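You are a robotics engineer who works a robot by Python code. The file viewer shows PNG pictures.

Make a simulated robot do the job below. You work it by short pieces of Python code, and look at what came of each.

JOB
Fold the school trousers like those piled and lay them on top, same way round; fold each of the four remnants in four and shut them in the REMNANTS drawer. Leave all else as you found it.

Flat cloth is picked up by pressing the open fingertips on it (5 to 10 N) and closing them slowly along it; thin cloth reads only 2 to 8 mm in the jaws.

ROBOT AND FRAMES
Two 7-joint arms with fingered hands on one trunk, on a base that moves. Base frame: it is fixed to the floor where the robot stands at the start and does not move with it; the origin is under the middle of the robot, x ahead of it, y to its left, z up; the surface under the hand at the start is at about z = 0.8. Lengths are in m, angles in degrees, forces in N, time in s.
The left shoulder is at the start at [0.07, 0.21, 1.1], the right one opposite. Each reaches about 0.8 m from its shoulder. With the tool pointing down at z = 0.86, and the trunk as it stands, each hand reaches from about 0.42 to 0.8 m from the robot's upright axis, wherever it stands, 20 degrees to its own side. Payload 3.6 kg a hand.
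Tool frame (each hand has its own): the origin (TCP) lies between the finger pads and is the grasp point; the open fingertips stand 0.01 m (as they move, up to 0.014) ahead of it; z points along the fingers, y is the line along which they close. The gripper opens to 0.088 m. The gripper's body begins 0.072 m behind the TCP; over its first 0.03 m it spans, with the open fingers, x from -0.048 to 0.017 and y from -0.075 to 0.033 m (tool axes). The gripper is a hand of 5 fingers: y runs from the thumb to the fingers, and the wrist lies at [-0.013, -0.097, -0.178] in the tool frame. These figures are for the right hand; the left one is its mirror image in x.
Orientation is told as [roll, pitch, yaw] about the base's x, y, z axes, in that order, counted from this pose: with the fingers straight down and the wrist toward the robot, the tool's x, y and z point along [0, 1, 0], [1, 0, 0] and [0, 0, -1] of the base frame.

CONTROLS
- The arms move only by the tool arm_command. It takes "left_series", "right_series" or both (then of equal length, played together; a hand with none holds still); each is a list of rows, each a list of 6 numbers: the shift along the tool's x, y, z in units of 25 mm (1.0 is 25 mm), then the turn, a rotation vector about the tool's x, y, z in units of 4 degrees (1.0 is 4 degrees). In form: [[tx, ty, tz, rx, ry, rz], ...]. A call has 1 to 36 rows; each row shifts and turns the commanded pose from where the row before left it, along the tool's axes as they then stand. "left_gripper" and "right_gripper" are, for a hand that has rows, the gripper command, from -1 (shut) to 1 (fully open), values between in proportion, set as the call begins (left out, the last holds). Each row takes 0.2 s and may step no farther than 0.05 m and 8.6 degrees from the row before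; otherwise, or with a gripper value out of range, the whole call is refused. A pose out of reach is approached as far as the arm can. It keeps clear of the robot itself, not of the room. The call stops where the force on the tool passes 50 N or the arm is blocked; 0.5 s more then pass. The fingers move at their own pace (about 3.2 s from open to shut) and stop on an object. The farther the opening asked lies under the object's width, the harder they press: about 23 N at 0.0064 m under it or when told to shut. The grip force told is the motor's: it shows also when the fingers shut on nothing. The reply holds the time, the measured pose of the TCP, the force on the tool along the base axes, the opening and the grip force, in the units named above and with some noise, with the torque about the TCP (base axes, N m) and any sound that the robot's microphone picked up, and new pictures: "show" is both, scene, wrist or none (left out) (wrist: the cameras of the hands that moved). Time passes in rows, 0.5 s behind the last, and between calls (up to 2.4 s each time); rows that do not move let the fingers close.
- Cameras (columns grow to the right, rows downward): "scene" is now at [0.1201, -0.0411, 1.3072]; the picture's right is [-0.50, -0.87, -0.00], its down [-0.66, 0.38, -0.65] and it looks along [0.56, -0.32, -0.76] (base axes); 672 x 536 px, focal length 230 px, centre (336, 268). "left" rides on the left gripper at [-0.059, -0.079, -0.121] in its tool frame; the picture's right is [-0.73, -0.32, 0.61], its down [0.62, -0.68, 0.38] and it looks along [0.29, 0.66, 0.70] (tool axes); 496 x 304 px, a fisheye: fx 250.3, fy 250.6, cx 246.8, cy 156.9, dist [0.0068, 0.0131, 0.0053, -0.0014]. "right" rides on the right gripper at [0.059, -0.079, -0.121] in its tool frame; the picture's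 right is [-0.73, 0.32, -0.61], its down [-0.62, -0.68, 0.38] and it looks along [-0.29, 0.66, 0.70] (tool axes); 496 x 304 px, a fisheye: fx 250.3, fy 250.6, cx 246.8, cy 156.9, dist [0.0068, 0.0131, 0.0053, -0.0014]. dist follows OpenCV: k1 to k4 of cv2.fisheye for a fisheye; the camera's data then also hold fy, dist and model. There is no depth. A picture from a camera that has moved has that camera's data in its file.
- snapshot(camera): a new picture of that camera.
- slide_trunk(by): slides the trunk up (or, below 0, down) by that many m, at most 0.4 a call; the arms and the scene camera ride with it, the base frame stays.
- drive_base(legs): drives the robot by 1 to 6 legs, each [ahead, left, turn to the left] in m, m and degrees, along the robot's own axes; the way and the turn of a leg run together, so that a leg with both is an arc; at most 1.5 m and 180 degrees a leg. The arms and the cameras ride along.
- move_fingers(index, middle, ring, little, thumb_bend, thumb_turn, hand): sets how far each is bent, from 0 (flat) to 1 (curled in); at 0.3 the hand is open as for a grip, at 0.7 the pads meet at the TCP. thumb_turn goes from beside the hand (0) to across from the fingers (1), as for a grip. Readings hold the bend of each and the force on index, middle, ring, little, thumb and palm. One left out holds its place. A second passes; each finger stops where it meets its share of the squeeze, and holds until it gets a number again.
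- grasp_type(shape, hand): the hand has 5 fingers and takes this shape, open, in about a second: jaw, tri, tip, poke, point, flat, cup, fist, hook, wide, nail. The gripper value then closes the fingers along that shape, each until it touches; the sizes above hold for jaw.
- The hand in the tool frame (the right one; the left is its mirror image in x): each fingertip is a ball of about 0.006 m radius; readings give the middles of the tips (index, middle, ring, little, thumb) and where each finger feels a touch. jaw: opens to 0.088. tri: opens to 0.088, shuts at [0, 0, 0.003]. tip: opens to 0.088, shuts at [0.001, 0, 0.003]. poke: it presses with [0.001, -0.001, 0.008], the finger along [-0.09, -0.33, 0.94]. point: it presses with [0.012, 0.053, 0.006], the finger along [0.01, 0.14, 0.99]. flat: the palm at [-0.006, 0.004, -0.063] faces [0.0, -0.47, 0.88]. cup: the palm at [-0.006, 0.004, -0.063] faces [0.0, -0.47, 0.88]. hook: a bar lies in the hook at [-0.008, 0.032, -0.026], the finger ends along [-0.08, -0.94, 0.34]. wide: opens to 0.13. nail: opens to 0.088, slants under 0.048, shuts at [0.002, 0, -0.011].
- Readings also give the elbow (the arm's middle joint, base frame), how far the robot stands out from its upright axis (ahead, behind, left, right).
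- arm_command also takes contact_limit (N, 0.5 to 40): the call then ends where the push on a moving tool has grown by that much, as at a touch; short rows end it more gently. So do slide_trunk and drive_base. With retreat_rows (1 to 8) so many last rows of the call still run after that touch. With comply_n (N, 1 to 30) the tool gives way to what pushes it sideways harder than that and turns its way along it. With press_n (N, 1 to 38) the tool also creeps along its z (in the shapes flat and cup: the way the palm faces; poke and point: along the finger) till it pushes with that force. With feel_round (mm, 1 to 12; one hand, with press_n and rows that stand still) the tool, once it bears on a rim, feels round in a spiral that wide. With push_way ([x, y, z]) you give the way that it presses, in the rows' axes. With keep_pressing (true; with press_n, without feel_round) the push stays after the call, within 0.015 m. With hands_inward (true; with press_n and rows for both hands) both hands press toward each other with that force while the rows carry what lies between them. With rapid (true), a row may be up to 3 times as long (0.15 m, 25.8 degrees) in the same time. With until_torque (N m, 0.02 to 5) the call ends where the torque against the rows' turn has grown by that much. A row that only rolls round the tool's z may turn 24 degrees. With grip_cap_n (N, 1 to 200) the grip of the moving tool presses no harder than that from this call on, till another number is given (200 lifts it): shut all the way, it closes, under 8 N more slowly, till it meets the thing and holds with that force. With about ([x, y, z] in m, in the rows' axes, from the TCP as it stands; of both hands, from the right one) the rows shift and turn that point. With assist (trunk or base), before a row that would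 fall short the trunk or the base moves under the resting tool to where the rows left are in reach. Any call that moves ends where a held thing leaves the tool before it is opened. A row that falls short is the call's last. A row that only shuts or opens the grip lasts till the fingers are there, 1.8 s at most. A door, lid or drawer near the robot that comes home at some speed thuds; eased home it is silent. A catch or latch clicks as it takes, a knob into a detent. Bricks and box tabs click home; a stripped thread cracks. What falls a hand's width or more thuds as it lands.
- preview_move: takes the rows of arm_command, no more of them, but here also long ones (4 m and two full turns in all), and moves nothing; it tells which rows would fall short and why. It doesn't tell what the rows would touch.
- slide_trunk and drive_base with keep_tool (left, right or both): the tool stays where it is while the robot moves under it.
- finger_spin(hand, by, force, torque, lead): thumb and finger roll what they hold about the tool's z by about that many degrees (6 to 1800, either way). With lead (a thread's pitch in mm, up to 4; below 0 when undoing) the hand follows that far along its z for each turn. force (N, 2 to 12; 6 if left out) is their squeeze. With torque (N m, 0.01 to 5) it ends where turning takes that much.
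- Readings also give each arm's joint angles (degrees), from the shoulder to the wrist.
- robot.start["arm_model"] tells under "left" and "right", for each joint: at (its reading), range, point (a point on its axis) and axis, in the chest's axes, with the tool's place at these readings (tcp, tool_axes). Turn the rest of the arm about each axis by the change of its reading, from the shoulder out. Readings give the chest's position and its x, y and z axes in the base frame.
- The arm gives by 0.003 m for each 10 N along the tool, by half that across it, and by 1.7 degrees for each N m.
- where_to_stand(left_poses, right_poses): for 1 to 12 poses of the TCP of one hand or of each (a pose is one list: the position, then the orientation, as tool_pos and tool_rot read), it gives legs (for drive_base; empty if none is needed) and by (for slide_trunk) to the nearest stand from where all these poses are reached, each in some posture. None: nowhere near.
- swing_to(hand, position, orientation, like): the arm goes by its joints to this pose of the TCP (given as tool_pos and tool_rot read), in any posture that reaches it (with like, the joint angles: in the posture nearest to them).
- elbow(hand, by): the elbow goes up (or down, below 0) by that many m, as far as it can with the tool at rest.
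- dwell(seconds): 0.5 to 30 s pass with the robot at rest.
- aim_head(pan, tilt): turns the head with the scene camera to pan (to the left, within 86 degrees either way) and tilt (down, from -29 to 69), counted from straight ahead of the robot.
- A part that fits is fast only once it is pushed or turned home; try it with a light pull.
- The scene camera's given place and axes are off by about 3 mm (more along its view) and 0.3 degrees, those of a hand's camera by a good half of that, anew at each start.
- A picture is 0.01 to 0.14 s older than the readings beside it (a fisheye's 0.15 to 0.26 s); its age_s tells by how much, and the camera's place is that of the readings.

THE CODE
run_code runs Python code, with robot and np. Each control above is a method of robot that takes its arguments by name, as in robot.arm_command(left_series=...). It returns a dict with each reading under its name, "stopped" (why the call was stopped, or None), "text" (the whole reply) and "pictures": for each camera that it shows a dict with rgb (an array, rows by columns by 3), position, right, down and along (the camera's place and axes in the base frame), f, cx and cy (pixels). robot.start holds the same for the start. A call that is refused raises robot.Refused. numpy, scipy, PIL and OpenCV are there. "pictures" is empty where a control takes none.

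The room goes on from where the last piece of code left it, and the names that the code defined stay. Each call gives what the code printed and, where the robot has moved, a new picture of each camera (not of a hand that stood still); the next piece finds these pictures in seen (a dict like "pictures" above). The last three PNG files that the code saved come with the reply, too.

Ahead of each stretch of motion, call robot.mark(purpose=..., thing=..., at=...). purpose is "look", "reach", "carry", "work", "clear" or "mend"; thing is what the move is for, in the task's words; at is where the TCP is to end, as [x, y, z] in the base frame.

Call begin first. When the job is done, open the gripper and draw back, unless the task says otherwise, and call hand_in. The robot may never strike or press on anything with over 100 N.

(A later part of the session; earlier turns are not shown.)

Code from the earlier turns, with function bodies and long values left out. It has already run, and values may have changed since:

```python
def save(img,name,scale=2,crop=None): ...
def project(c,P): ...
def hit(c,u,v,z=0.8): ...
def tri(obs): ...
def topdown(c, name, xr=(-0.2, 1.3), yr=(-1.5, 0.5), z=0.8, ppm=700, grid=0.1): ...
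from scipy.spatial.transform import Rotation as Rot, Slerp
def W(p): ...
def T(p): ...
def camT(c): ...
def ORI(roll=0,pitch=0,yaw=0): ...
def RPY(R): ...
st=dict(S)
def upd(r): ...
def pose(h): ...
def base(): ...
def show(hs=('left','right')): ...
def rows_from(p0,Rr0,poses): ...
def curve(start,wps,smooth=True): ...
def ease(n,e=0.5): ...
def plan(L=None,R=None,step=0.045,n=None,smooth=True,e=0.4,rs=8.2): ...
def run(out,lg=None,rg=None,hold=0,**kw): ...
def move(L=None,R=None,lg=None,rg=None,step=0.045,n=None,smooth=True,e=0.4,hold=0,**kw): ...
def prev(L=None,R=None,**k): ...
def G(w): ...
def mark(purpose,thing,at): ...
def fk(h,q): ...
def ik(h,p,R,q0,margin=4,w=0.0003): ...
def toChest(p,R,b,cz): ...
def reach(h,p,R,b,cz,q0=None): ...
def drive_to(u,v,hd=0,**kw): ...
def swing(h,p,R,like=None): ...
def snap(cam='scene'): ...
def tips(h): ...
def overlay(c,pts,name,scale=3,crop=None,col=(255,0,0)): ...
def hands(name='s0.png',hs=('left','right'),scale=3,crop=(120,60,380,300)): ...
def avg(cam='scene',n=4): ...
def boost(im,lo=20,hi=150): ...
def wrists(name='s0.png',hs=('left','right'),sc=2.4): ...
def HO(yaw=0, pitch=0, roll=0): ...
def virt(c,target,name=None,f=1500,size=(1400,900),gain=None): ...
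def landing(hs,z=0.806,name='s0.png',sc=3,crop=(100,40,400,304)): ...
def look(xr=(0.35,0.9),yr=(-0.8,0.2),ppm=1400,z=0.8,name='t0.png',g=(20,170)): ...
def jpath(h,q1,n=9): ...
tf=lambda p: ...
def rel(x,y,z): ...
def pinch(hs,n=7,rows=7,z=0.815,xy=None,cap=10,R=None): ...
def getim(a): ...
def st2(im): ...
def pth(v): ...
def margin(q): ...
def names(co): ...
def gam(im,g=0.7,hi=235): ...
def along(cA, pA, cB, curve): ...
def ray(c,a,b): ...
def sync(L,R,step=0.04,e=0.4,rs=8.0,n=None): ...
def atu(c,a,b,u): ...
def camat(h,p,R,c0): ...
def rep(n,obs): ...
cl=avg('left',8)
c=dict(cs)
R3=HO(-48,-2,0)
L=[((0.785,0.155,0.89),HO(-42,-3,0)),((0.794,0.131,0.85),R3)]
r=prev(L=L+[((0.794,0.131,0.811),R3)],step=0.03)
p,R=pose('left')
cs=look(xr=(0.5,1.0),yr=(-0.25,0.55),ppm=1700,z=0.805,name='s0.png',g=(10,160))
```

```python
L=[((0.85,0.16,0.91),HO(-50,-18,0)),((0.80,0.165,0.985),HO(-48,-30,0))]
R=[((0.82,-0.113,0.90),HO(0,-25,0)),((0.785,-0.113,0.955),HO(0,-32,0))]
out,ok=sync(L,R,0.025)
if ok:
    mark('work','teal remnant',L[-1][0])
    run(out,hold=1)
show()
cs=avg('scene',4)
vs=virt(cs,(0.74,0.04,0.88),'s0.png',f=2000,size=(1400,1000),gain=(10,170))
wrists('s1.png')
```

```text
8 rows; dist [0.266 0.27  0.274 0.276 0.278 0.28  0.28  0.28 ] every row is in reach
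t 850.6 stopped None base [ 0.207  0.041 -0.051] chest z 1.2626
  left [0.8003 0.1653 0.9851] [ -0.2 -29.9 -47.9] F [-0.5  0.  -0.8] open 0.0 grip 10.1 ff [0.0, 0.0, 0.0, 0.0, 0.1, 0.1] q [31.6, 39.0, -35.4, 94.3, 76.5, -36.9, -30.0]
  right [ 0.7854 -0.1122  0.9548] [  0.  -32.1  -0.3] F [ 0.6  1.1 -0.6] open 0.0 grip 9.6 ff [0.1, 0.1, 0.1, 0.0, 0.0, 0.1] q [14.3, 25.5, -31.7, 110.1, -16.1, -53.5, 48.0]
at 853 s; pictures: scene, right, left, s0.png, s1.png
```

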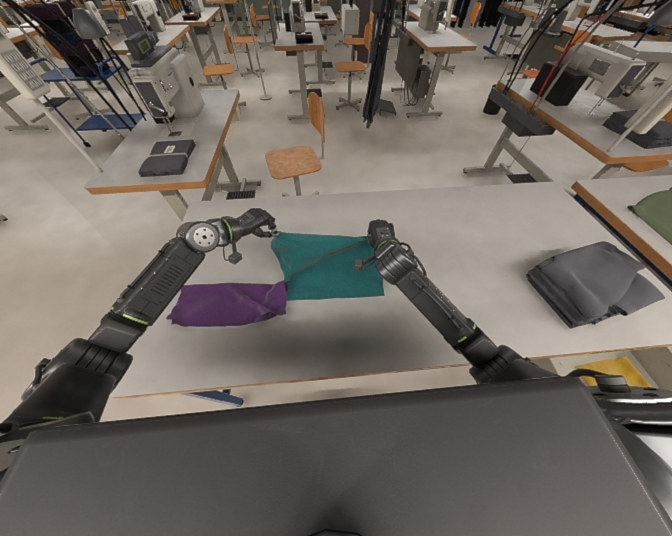

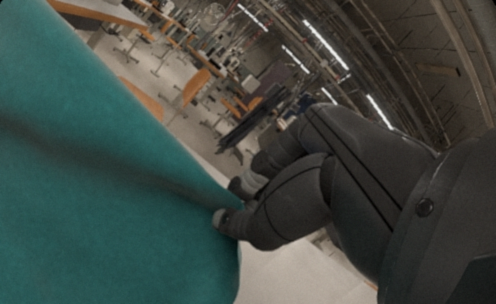

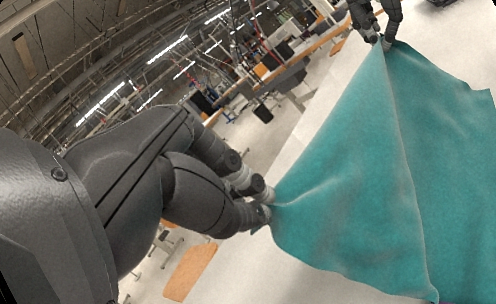

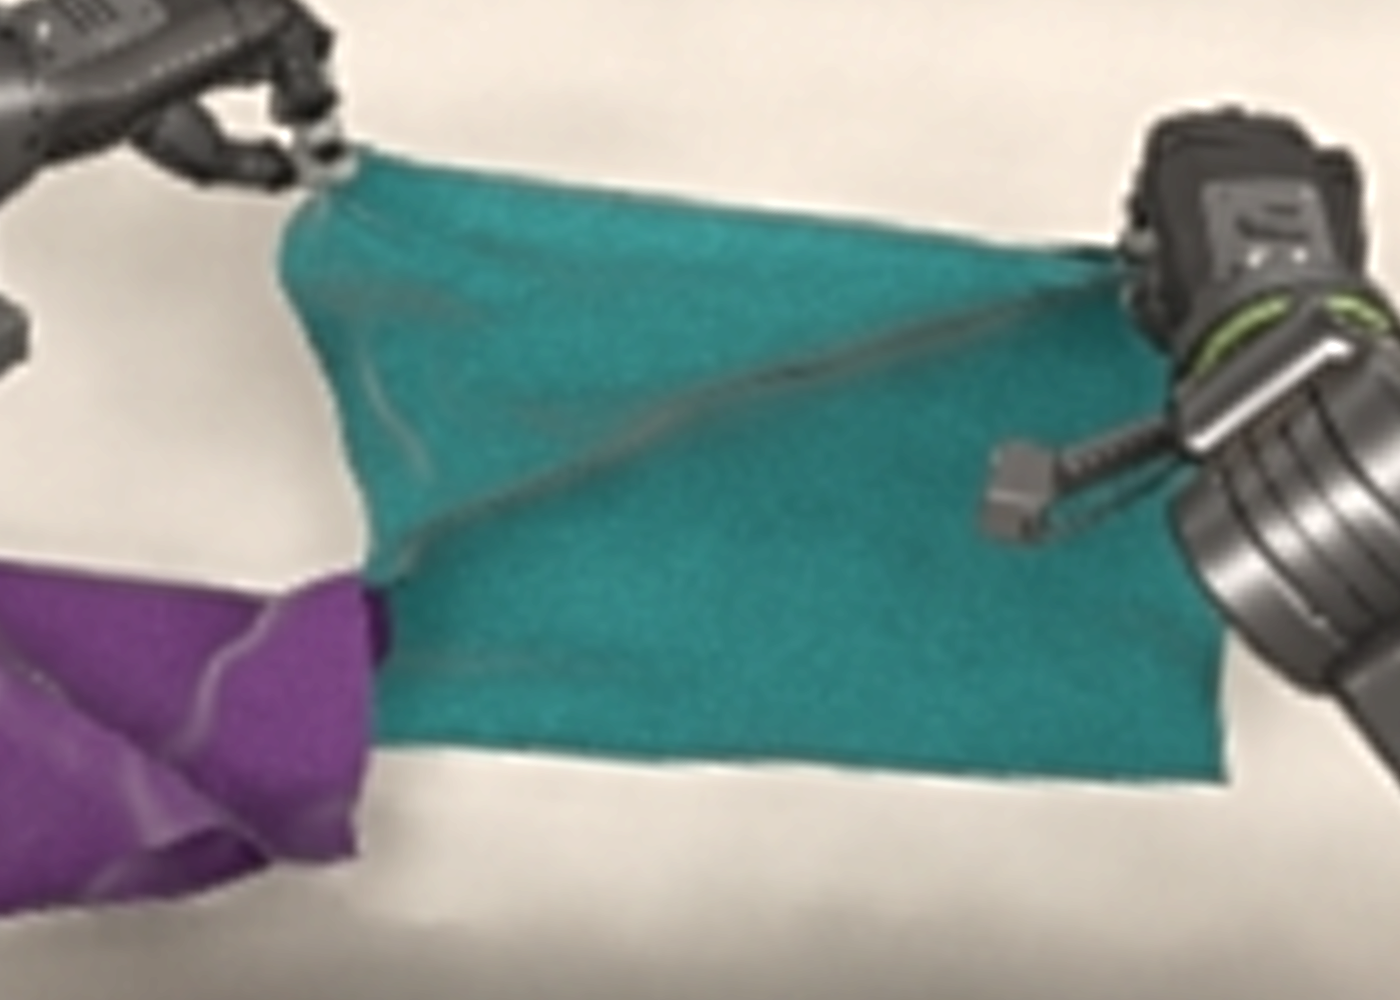

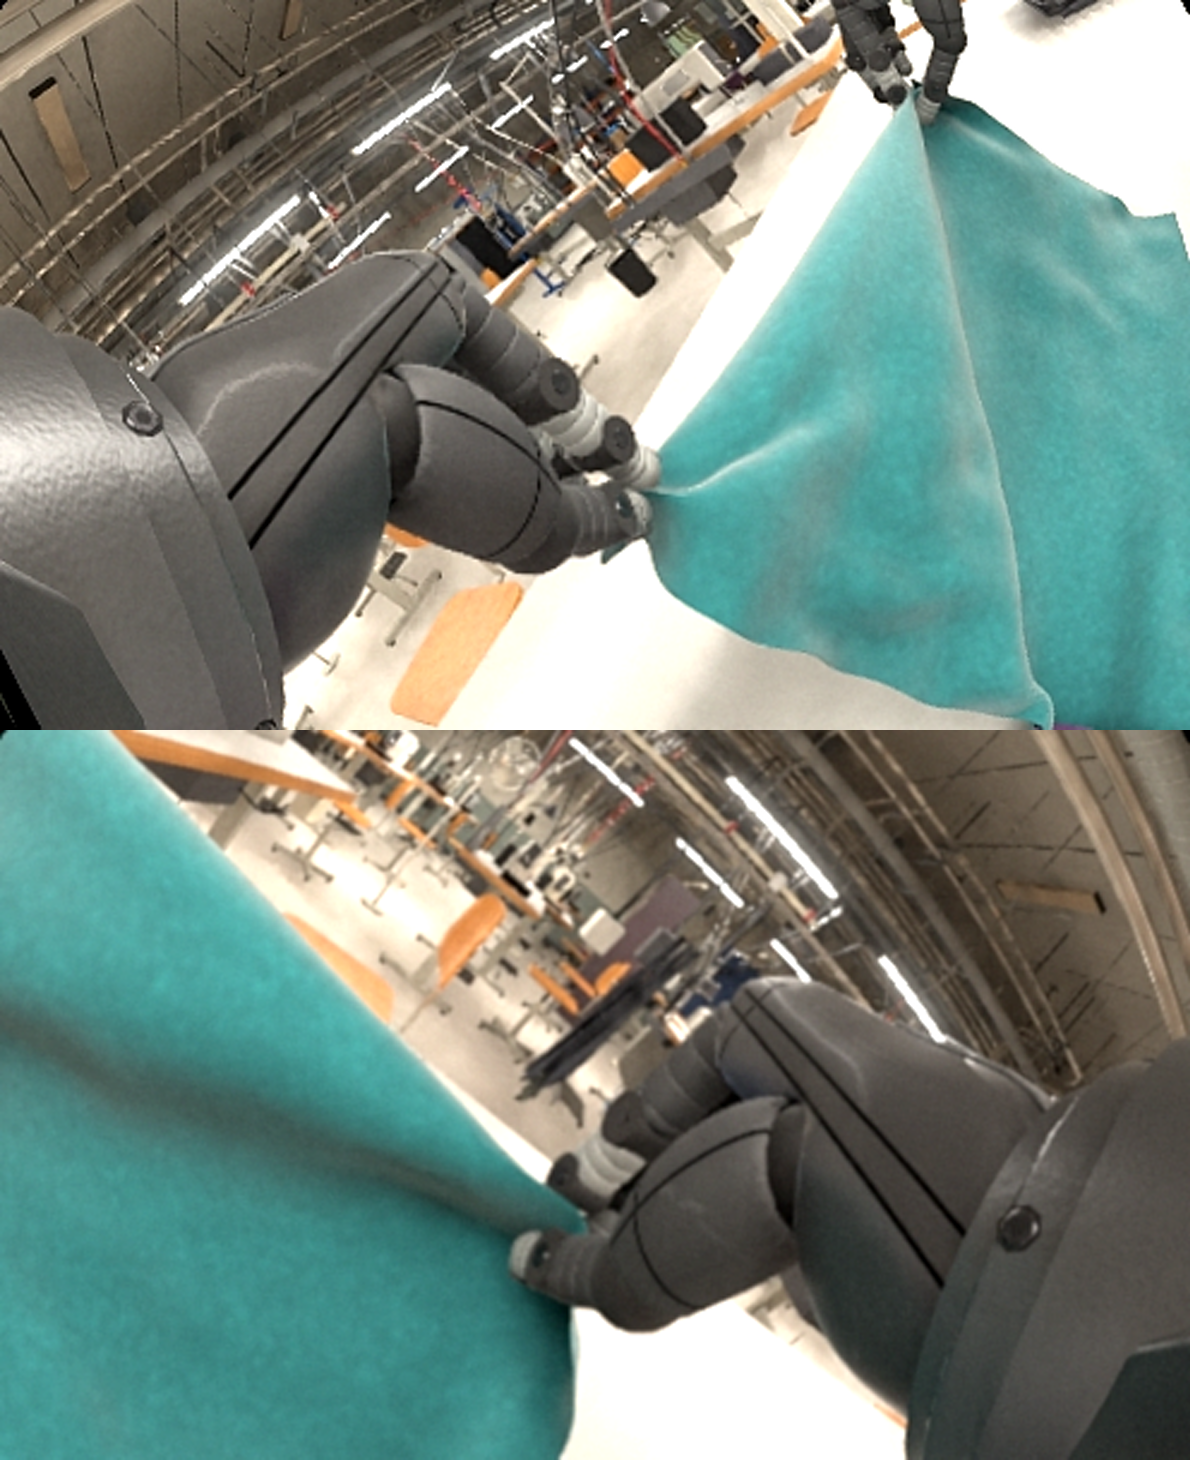

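```python
L=[((0.86,0.166,0.94),HO(-48,-30,0)),((0.905,0.167,0.875),HO(-48,-28,0))]
R=[((0.825,-0.113,0.905),HO(0,-28,0)),((0.853,-0.113,0.858),HO(0,-24,0))]
out,ok=sync(L,R,0.025)
if ok:
    mark('work','teal remnant',L[-1][0])
    run(out)
show()
cs=look(xr=(0.55,1.05),yr=(-0.25,0.55),ppm=1700,z=0.803,name='s0.png',g=(10,160))
wrists('s1.png')
```

```text
8 rows; dist [0.28  0.282 0.283 0.283 0.284 0.285 0.285 0.285] every row is in reach
t 857.4 stopped None base [ 0.207  0.041 -0.051] chest z 1.2628
  left [0.9056 0.1668 0.875 ] [  0.2 -28.3 -48.2] F [-1.4 -1.5  0.2] open 0.0 grip 9.9 ff [0.1, 0.1, 0.1, 0.0, 0.0, 0.1] q [48.2, 13.0, -28.6, 32.5, 98.6, -43.2, -84.0]
  right [ 0.8519 -0.113   0.858 ] [ -0.1 -24.   -0.1] F [ 0.3  2.5 -0.3] open 0.0 grip 9.7 ff [0.0, 0.1, 0.0, 0.0, 0.0, 0.0] q [24.8, 18.3, -35.1, 79.2, -12.1, -40.4, 47.6]
at 857 s; pictures: scene, right, left, s0.png, s1.png
```

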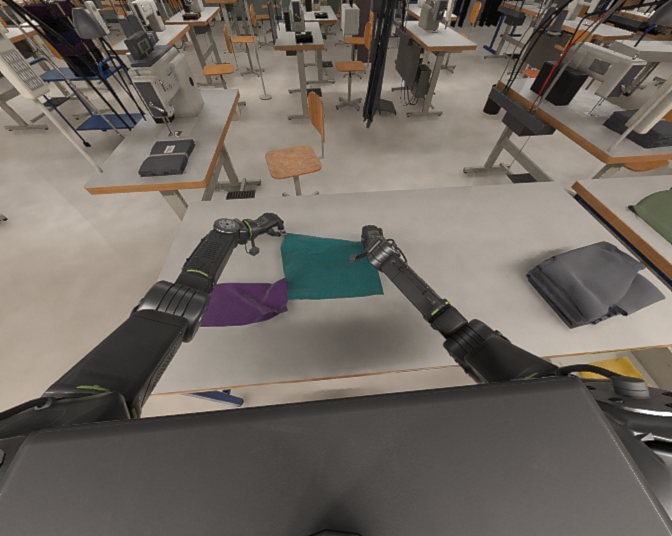

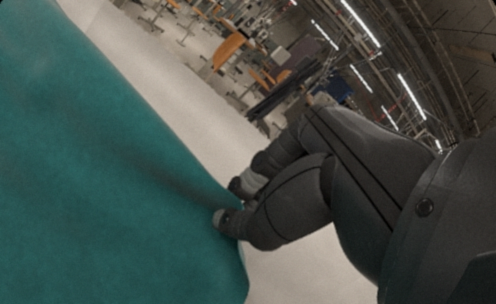

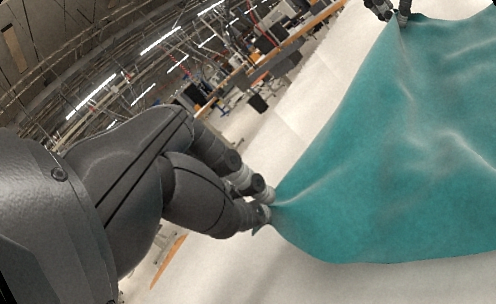

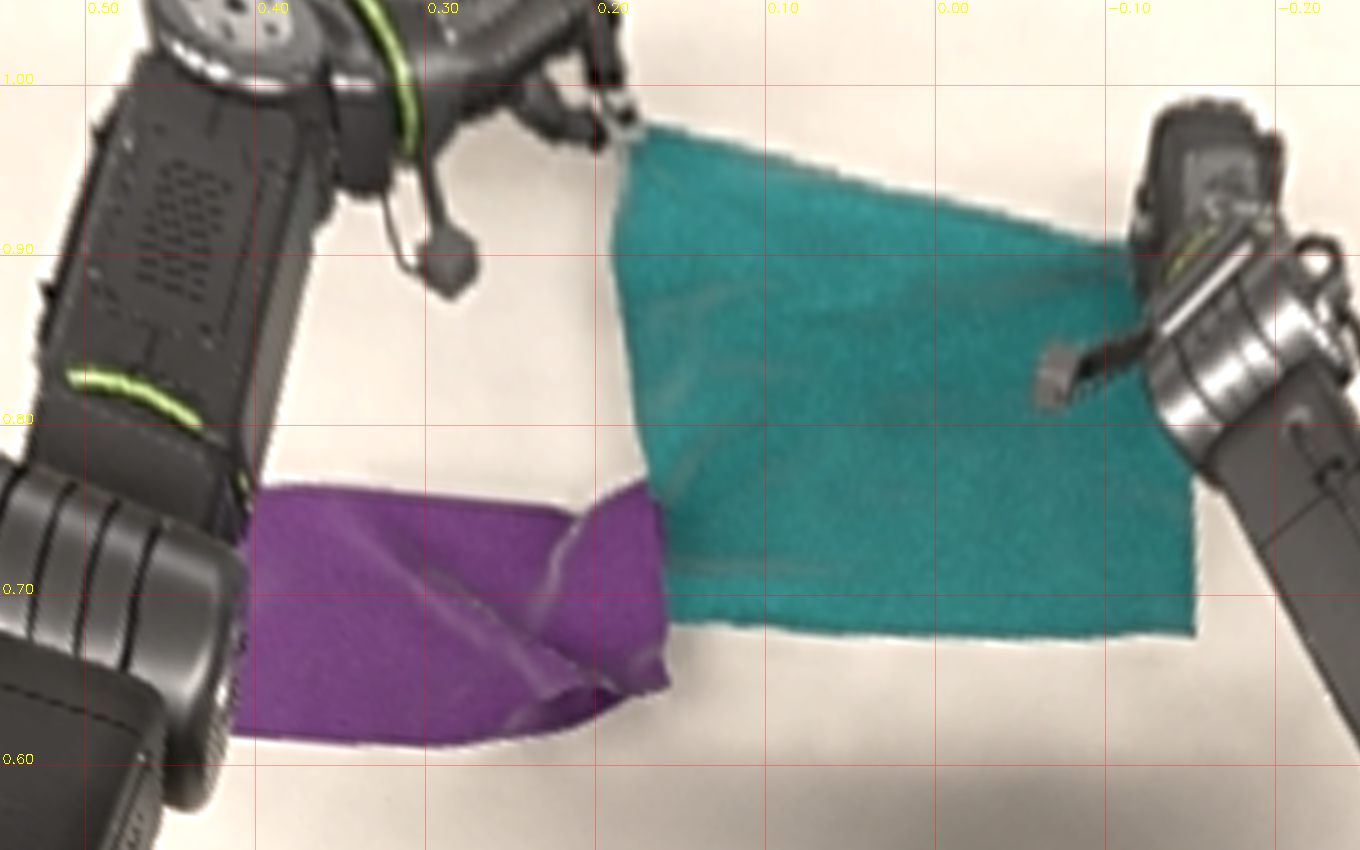

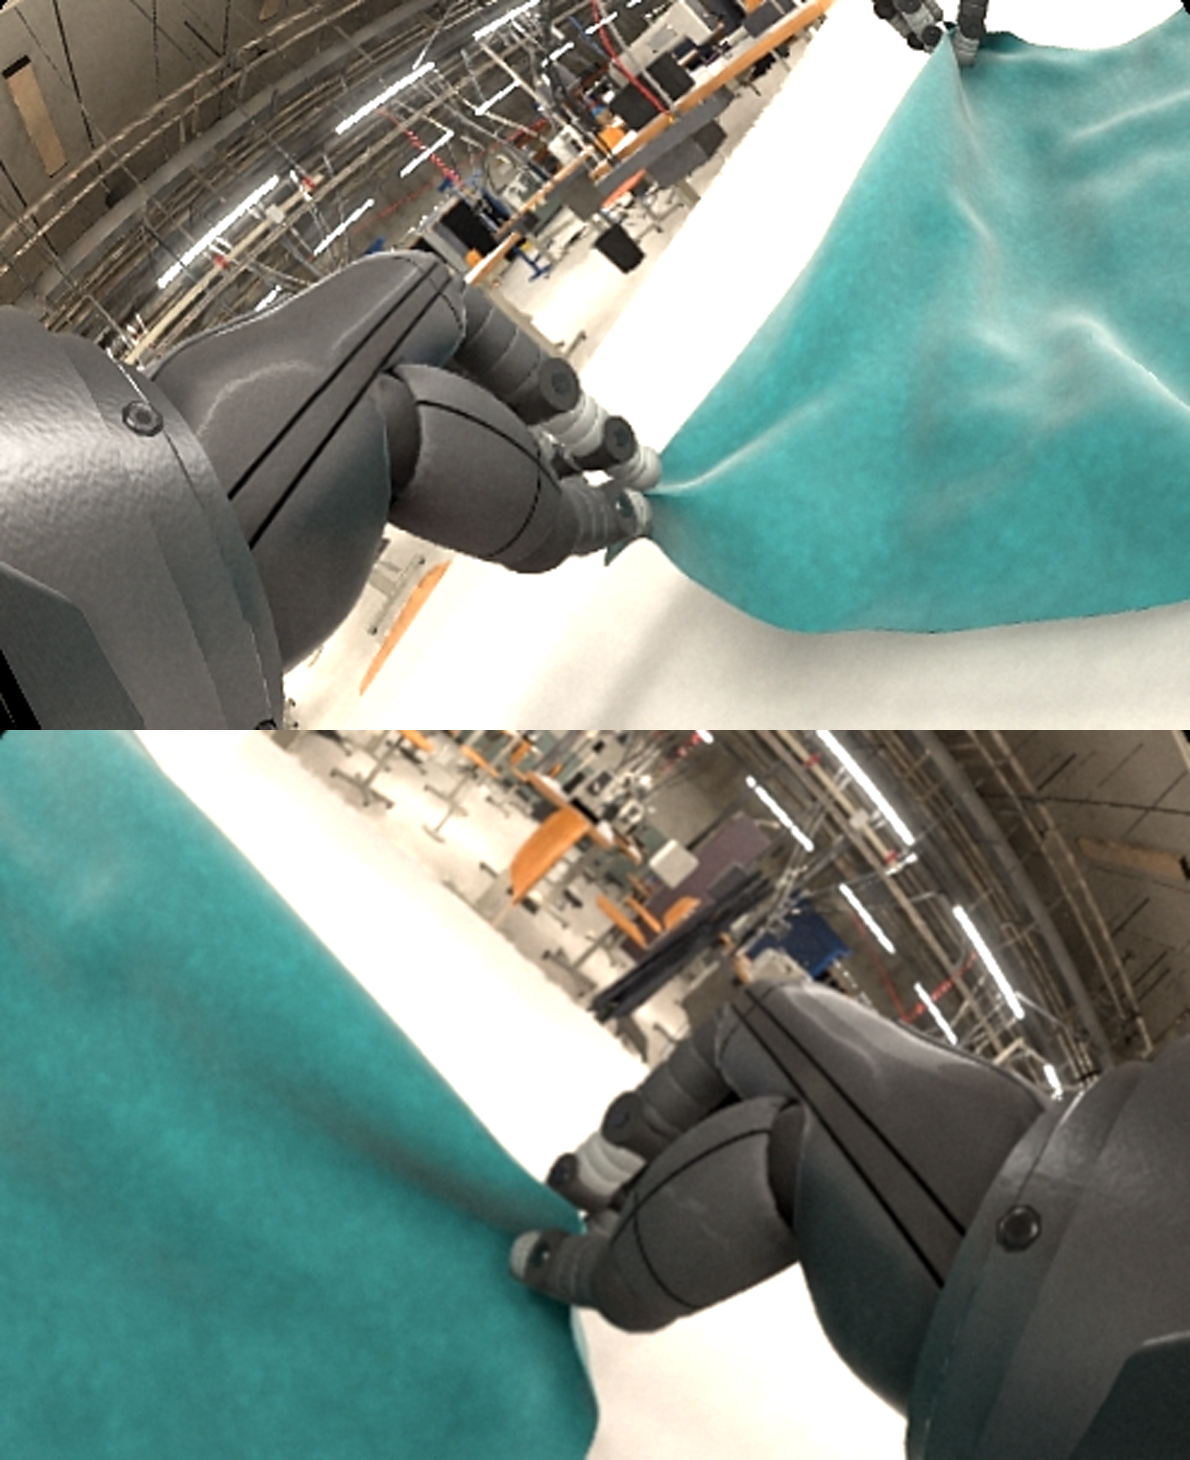

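```python
L=[((0.865,0.167,0.905),HO(-48,-28,0)),((0.805,0.168,0.917),HO(-48,-27,0)),((0.745,0.168,0.897),HO(-48,-26,0)),((0.703,0.168,0.852),HO(-48,-25,0))]
R=[((0.833,-0.114,0.872),HO(0,-23,0)),((0.805,-0.114,0.878),HO(0,-22,0)),((0.772,-0.114,0.862),HO(0,-21,0)),((0.748,-0.114,0.836),HO(0,-20,0))]
out,ok=sync(L,R,0.028)
if ok:
    mark('work','teal remnant',L[-1][0])
    run(out)
show()
cs=look(xr=(0.55,1.05),yr=(-0.25,0.55),ppm=1700,z=0.808,name='s0.png',g=(10,160))
wrists('s1.png')
```

```text
11 rows; dist [0.285 0.285 0.285 0.284 0.285 0.285 0.285 0.286 0.286 0.286 0.286] every row is in reach
t 860.1 stopped None base [ 0.207  0.041 -0.051] chest z 1.2628
  left [0.7025 0.1681 0.853 ] [  0.3 -25.  -48.1] F [-0.  -1.3  0.4] open 0.0 grip 9.6 ff [0.1, 0.0, 0.0, 0.0, 0.1, 0.1] q [13.0, 42.5, -39.3, 98.4, 71.7, -23.7, -35.1]
  right [ 0.7485 -0.1142  0.8362] [  0.1 -20.1   0.1] F [0.6 1.6 0. ] open 0.0 grip 9.8 ff [0.0, 0.1, 0.1, 0.0, 0.1, 0.1] q [9.4, 25.0, -34.8, 99.1, -14.6, -48.2, 50.6]
at 860 s; pictures: scene, right, left, s0.png, s1.png
```

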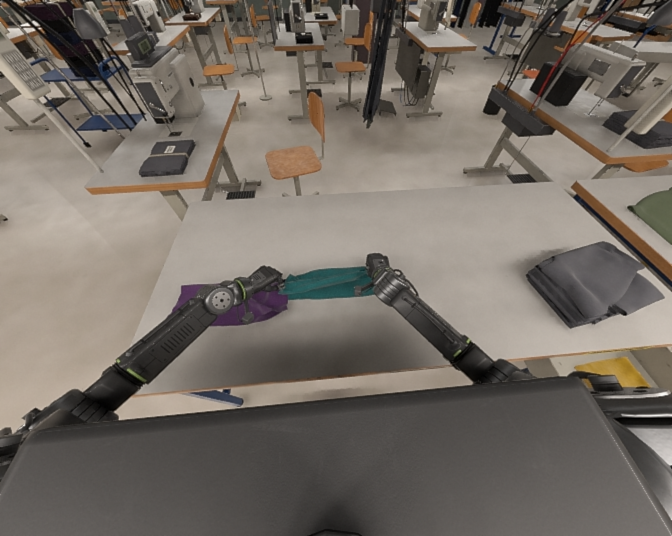

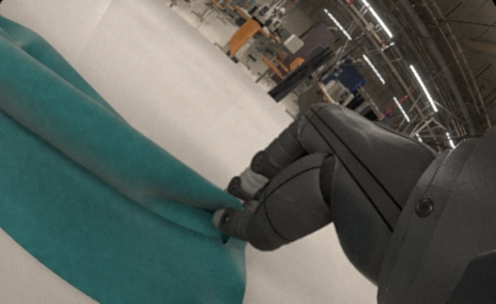

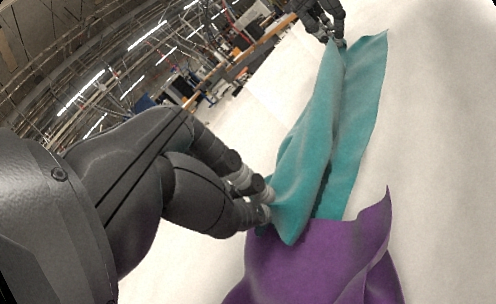

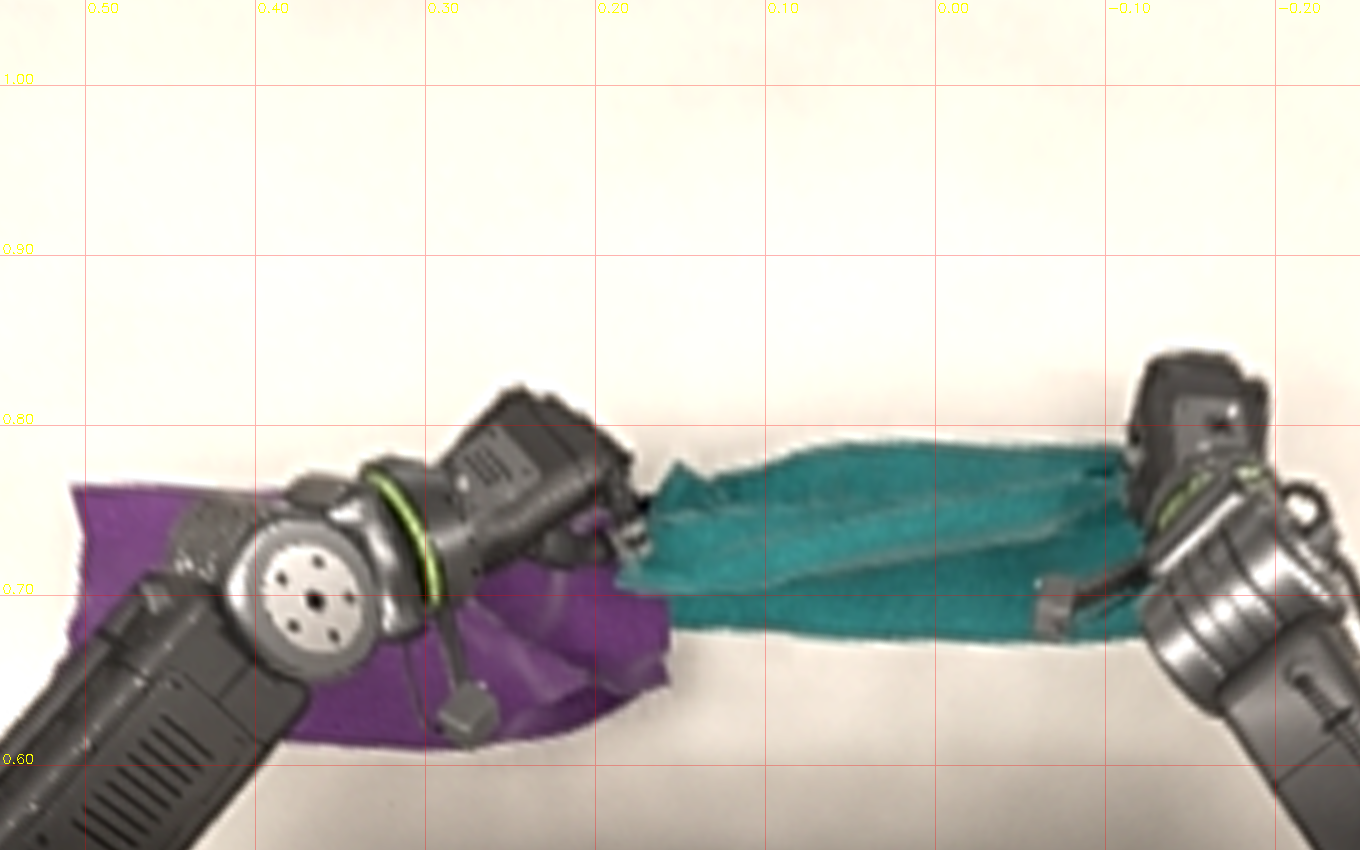

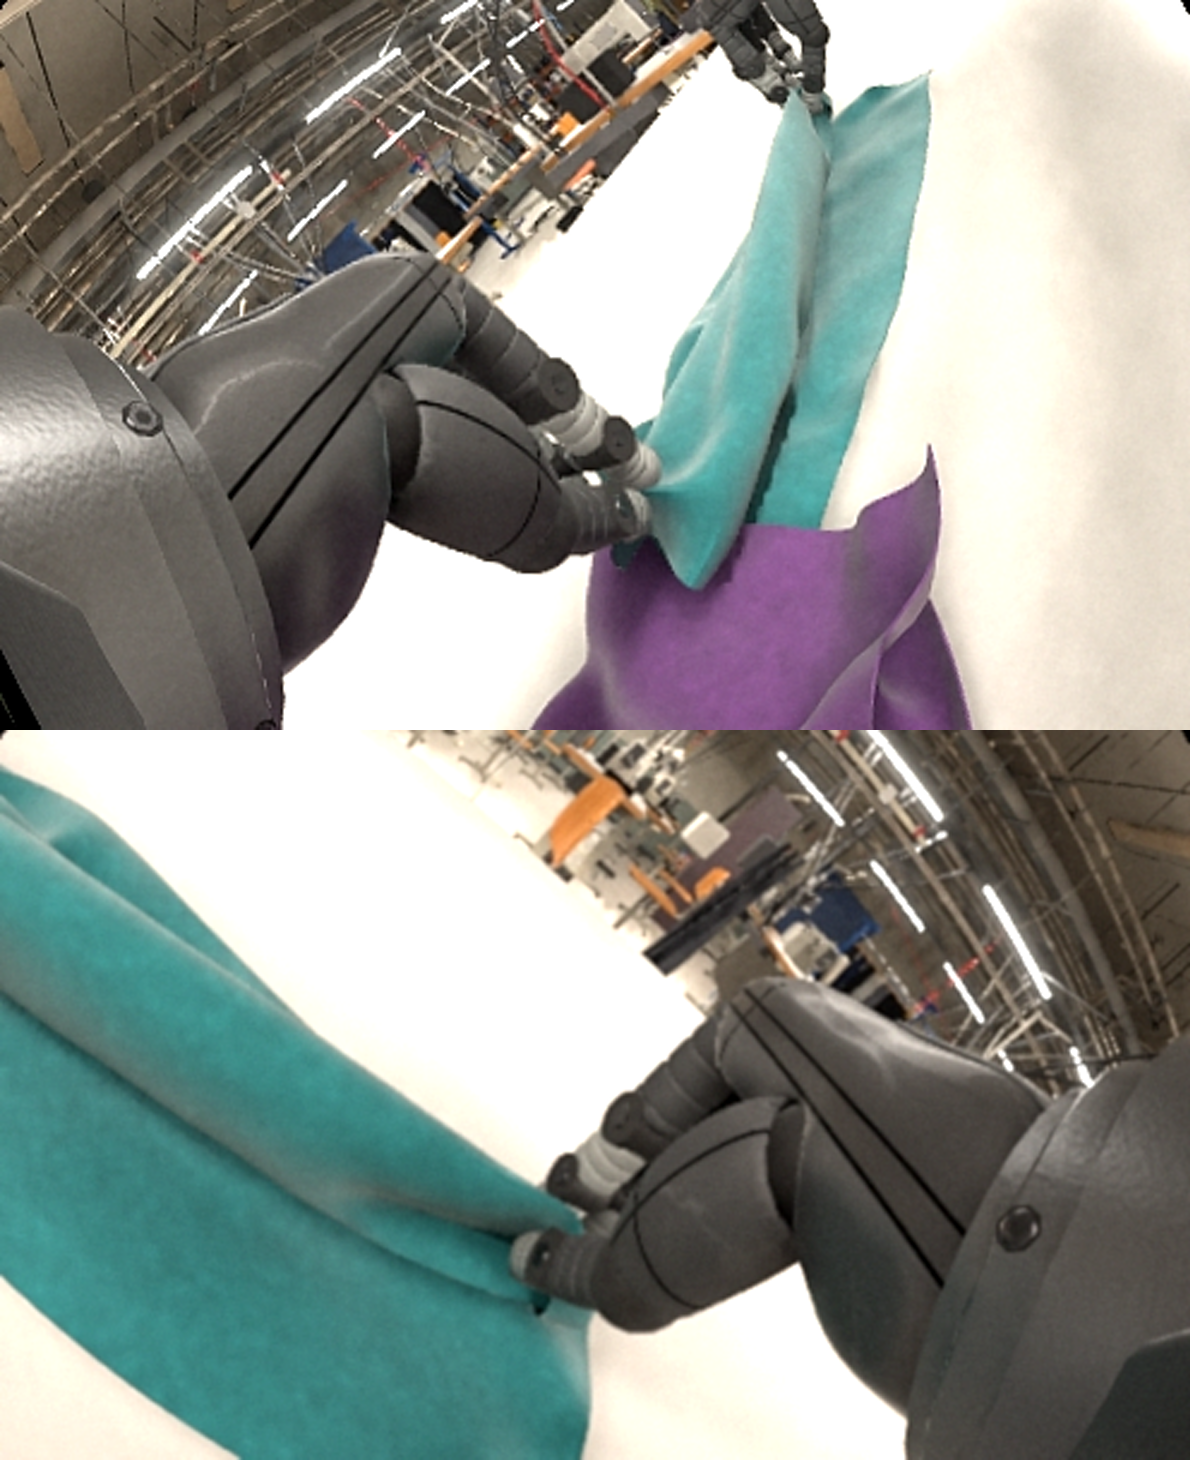

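```python
L=[((0.735,0.168,0.905),HO(-48,-28,0)),((0.81,0.168,0.92),HO(-48,-32,0)),((0.872,0.168,0.88),HO(-46,-36,0))]
R=[((0.765,-0.113,0.868),HO(0,-26,0)),((0.81,-0.113,0.874),HO(0,-32,0)),((0.845,-0.113,0.85),HO(0,-36,0))]
out,ok=sync(L,R,0.03)
if ok:
    mark('mend','teal remnant',L[-1][0])
    run(out)
RL=lambda a: Rot.from_euler('y',a,degrees=True).as_matrix()@HO(-46,-25,0)
L=[((0.84,0.168,0.897),RL(-22)),((0.795,0.168,0.885),RL(-28)),((0.752,0.168,0.86),RL(-24)),((0.72,0.168,0.846),RL(-18))]
R=[((0.828,-0.113,0.858),HO(0,-44,0)),((0.805,-0.113,0.854),HO(0,-46,0)),((0.785,-0.112,0.842),HO(0,-40,0)),((0.77,-0.112,0.832),HO(0,-32,0))]
out,ok=sync(L,R,0.025)
if ok:
    mark('work','teal remnant',L[-1][0])
    run(out)
show()
cs=look(xr=(0.55,1.05),yr=(-0.25,0.55),ppm=1700,z=0.808,name='s0.png',g=(10,160))
wrists('s1.png')
```

```text
10 rows; dist [0.286 0.285 0.285 0.285 0.285 0.285 0.285 0.284 0.284 0.284] every row is in reach
11 rows; dist [0.284 0.284 0.284 0.284 0.283 0.283 0.283 0.282 0.283 0.284 0.285] every row is in reach
t 865.6 stopped None base [ 0.207  0.041 -0.051] chest z 1.2624
  left [0.7201 0.1681 0.8455] [ 16.3 -36.8 -54.1] F [-0.4 -1.8  0.1] open 0.0 grip 10.0 ff [0.1, 0.0, 0.0, 0.0, 0.0, 0.0] q [2.6, 31.6, -26.7, 93.2, 96.9, -16.9, -84.1]
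  right [ 0.7696 -0.1122  0.8317] [  0.3 -31.9  -0.2] F [ 0.9  1.4 -0.9] open 0.0 grip 9.7 ff [0.0, 0.0, 0.0, 0.0, 0.0, 0.0] q [6.6, 20.3, -31.9, 92.0, -35.6, -34.8, 63.1]
at 866 s; pictures: scene, right, left, s0.png, s1.png
```

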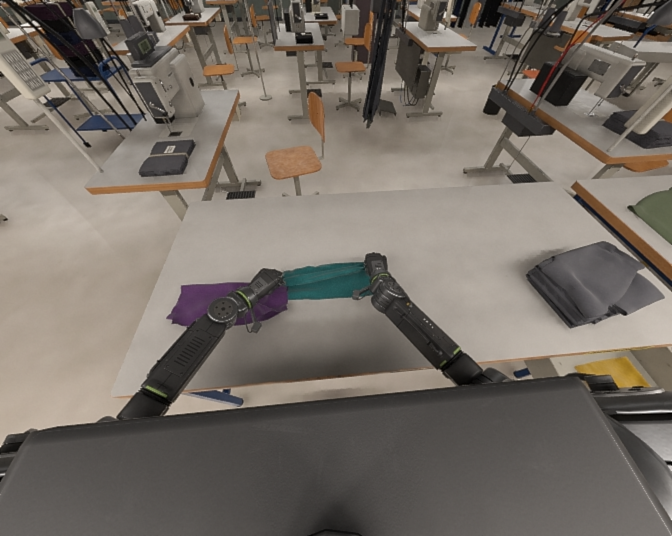

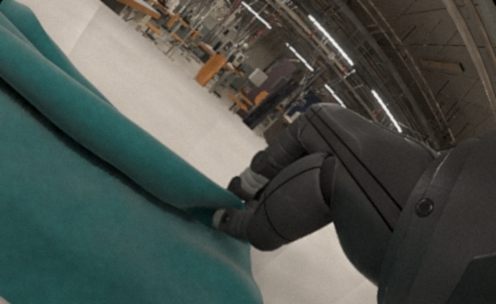

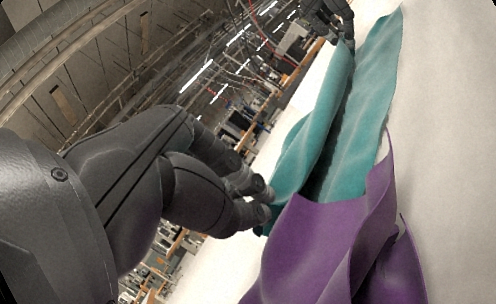

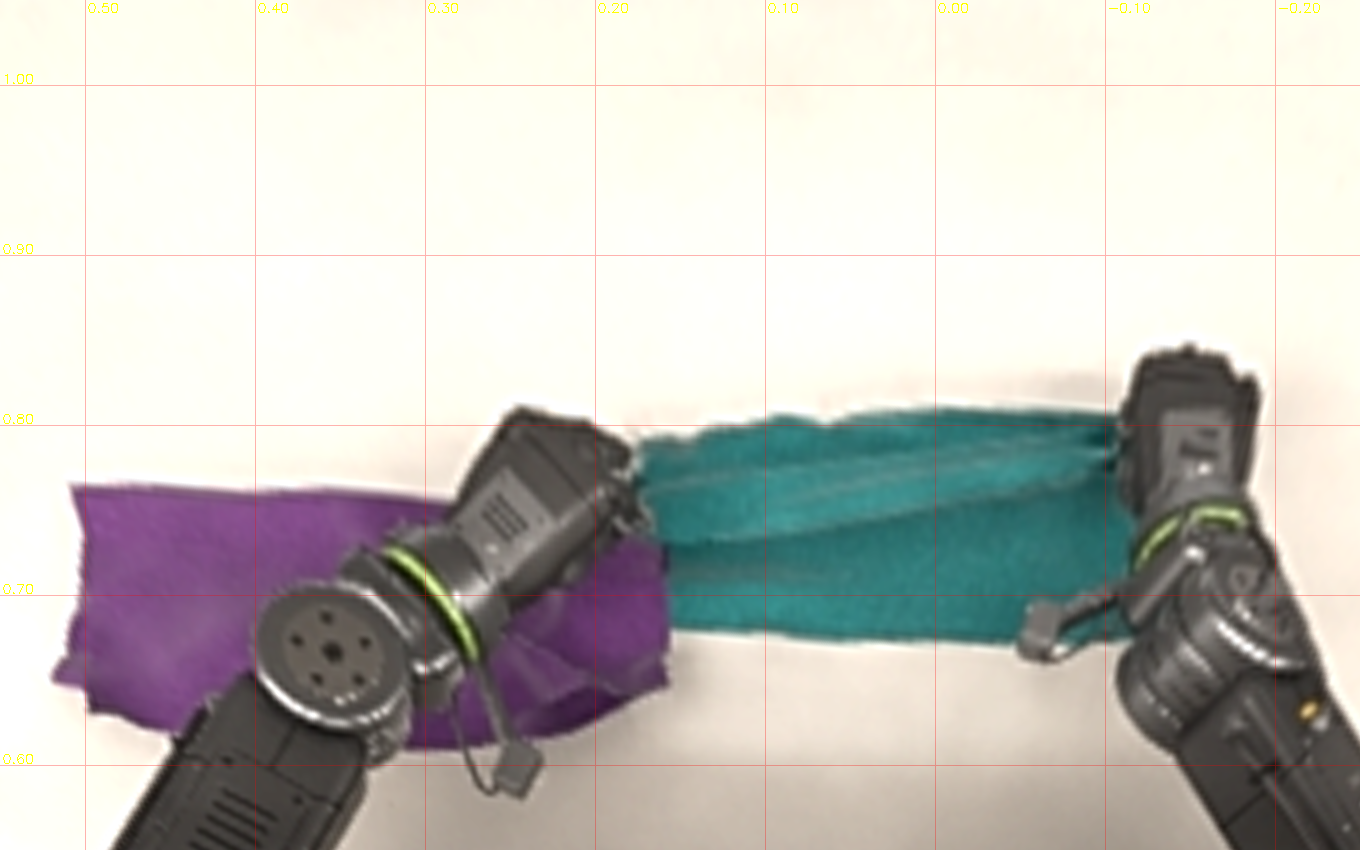

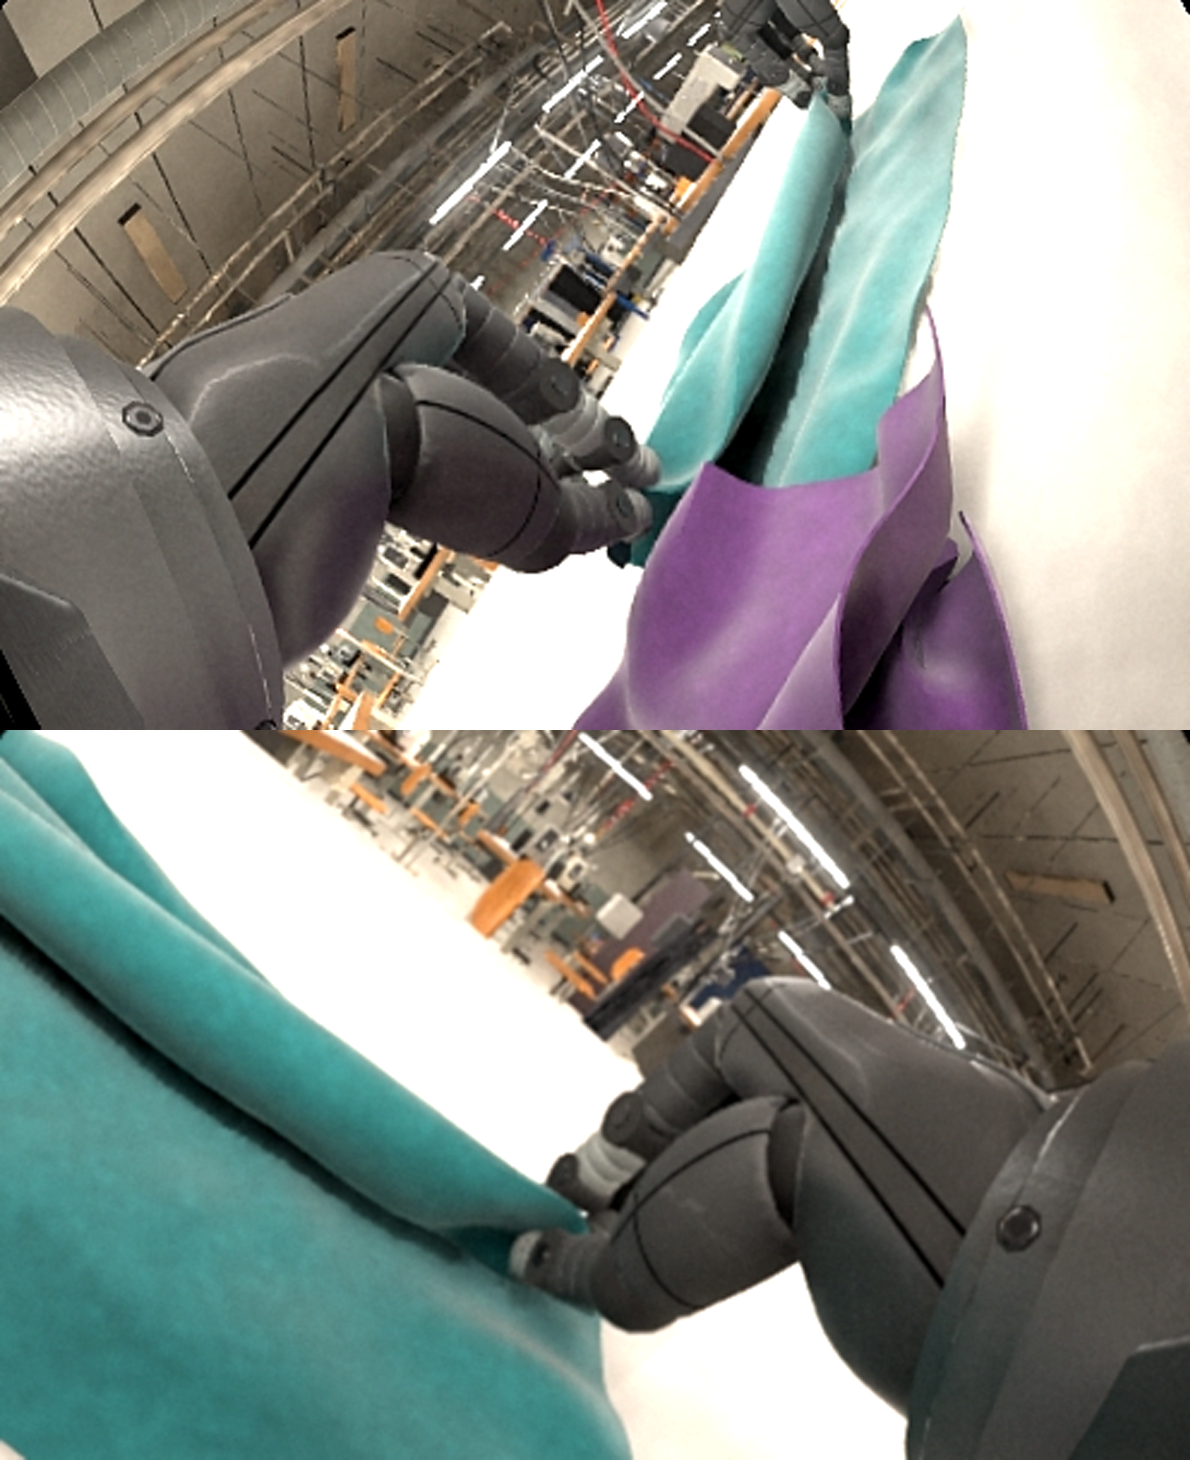

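```python
L=[((0.70,0.162,0.845),HO(-42,-24,0)),((0.675,0.14,0.836),HO(-28,-10,0)),((0.645,0.118,0.836),HO(-18,-2,0)),((0.63,0.11,0.89),HO(-18,-5,0))]
R=[((0.748,-0.112,0.829),HO(0,-16,0)),((0.71,-0.112,0.826),HO(0,-2,0)),((0.662,-0.112,0.827),HO(0,0,0)),((0.645,-0.125,0.885),HO(0,-5,0))]
out,ok=sync(L,R,0.012,rs=5)
if ok:
    mark('clear','teal remnant',L[-1][0])
    out={h:[[0.]*6]+rr for h,rr in out.items()}
    run(out,lg=G(0.04),rg=G(0.04))
show()
cs=look(xr=(0.55,1.05),yr=(-0.25,0.55),ppm=1700,z=0.808,name='s0.png',g=(10,160))
wrists('s1.png')
```

```text
29 rows; dist [0.285 0.285 0.285 0.284 0.283 0.283 0.282 0.28  0.279 0.278 0.275 0.273
 0.269 0.266 0.262 0.258 0.253 0.248 0.242 0.237 0.233 0.23  0.229 0.229
 0.229 0.23  0.232 0.234 0.236] every row is in reach
t 874.1 stopped None base [ 0.207  0.041 -0.051] chest z 1.2631
  left [0.6295 0.1098 0.8903] [ -0.2  -4.7 -18.3] F [-0.5  0.2  0.3] open 0.0401 grip 0.1 ff [0.1, 0.0, 0.0, 0.1, 0.0, 0.0] q [-2.6, 11.9, -26.6, 123.8, 1.2, -74.9, 13.0]
  right [ 0.6448 -0.1239  0.8853] [-0.3 -4.9 -0.3] F [0.  0.5 0.9] open 0.04 grip 0.1 ff [0.1, 0.0, 0.0, 0.1, 0.0, 0.1] q [4.9, 35.5, -35.0, 124.7, 1.7, -75.5, 47.8]
at 874 s; pictures: scene, right, left, s0.png, s1.png
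```

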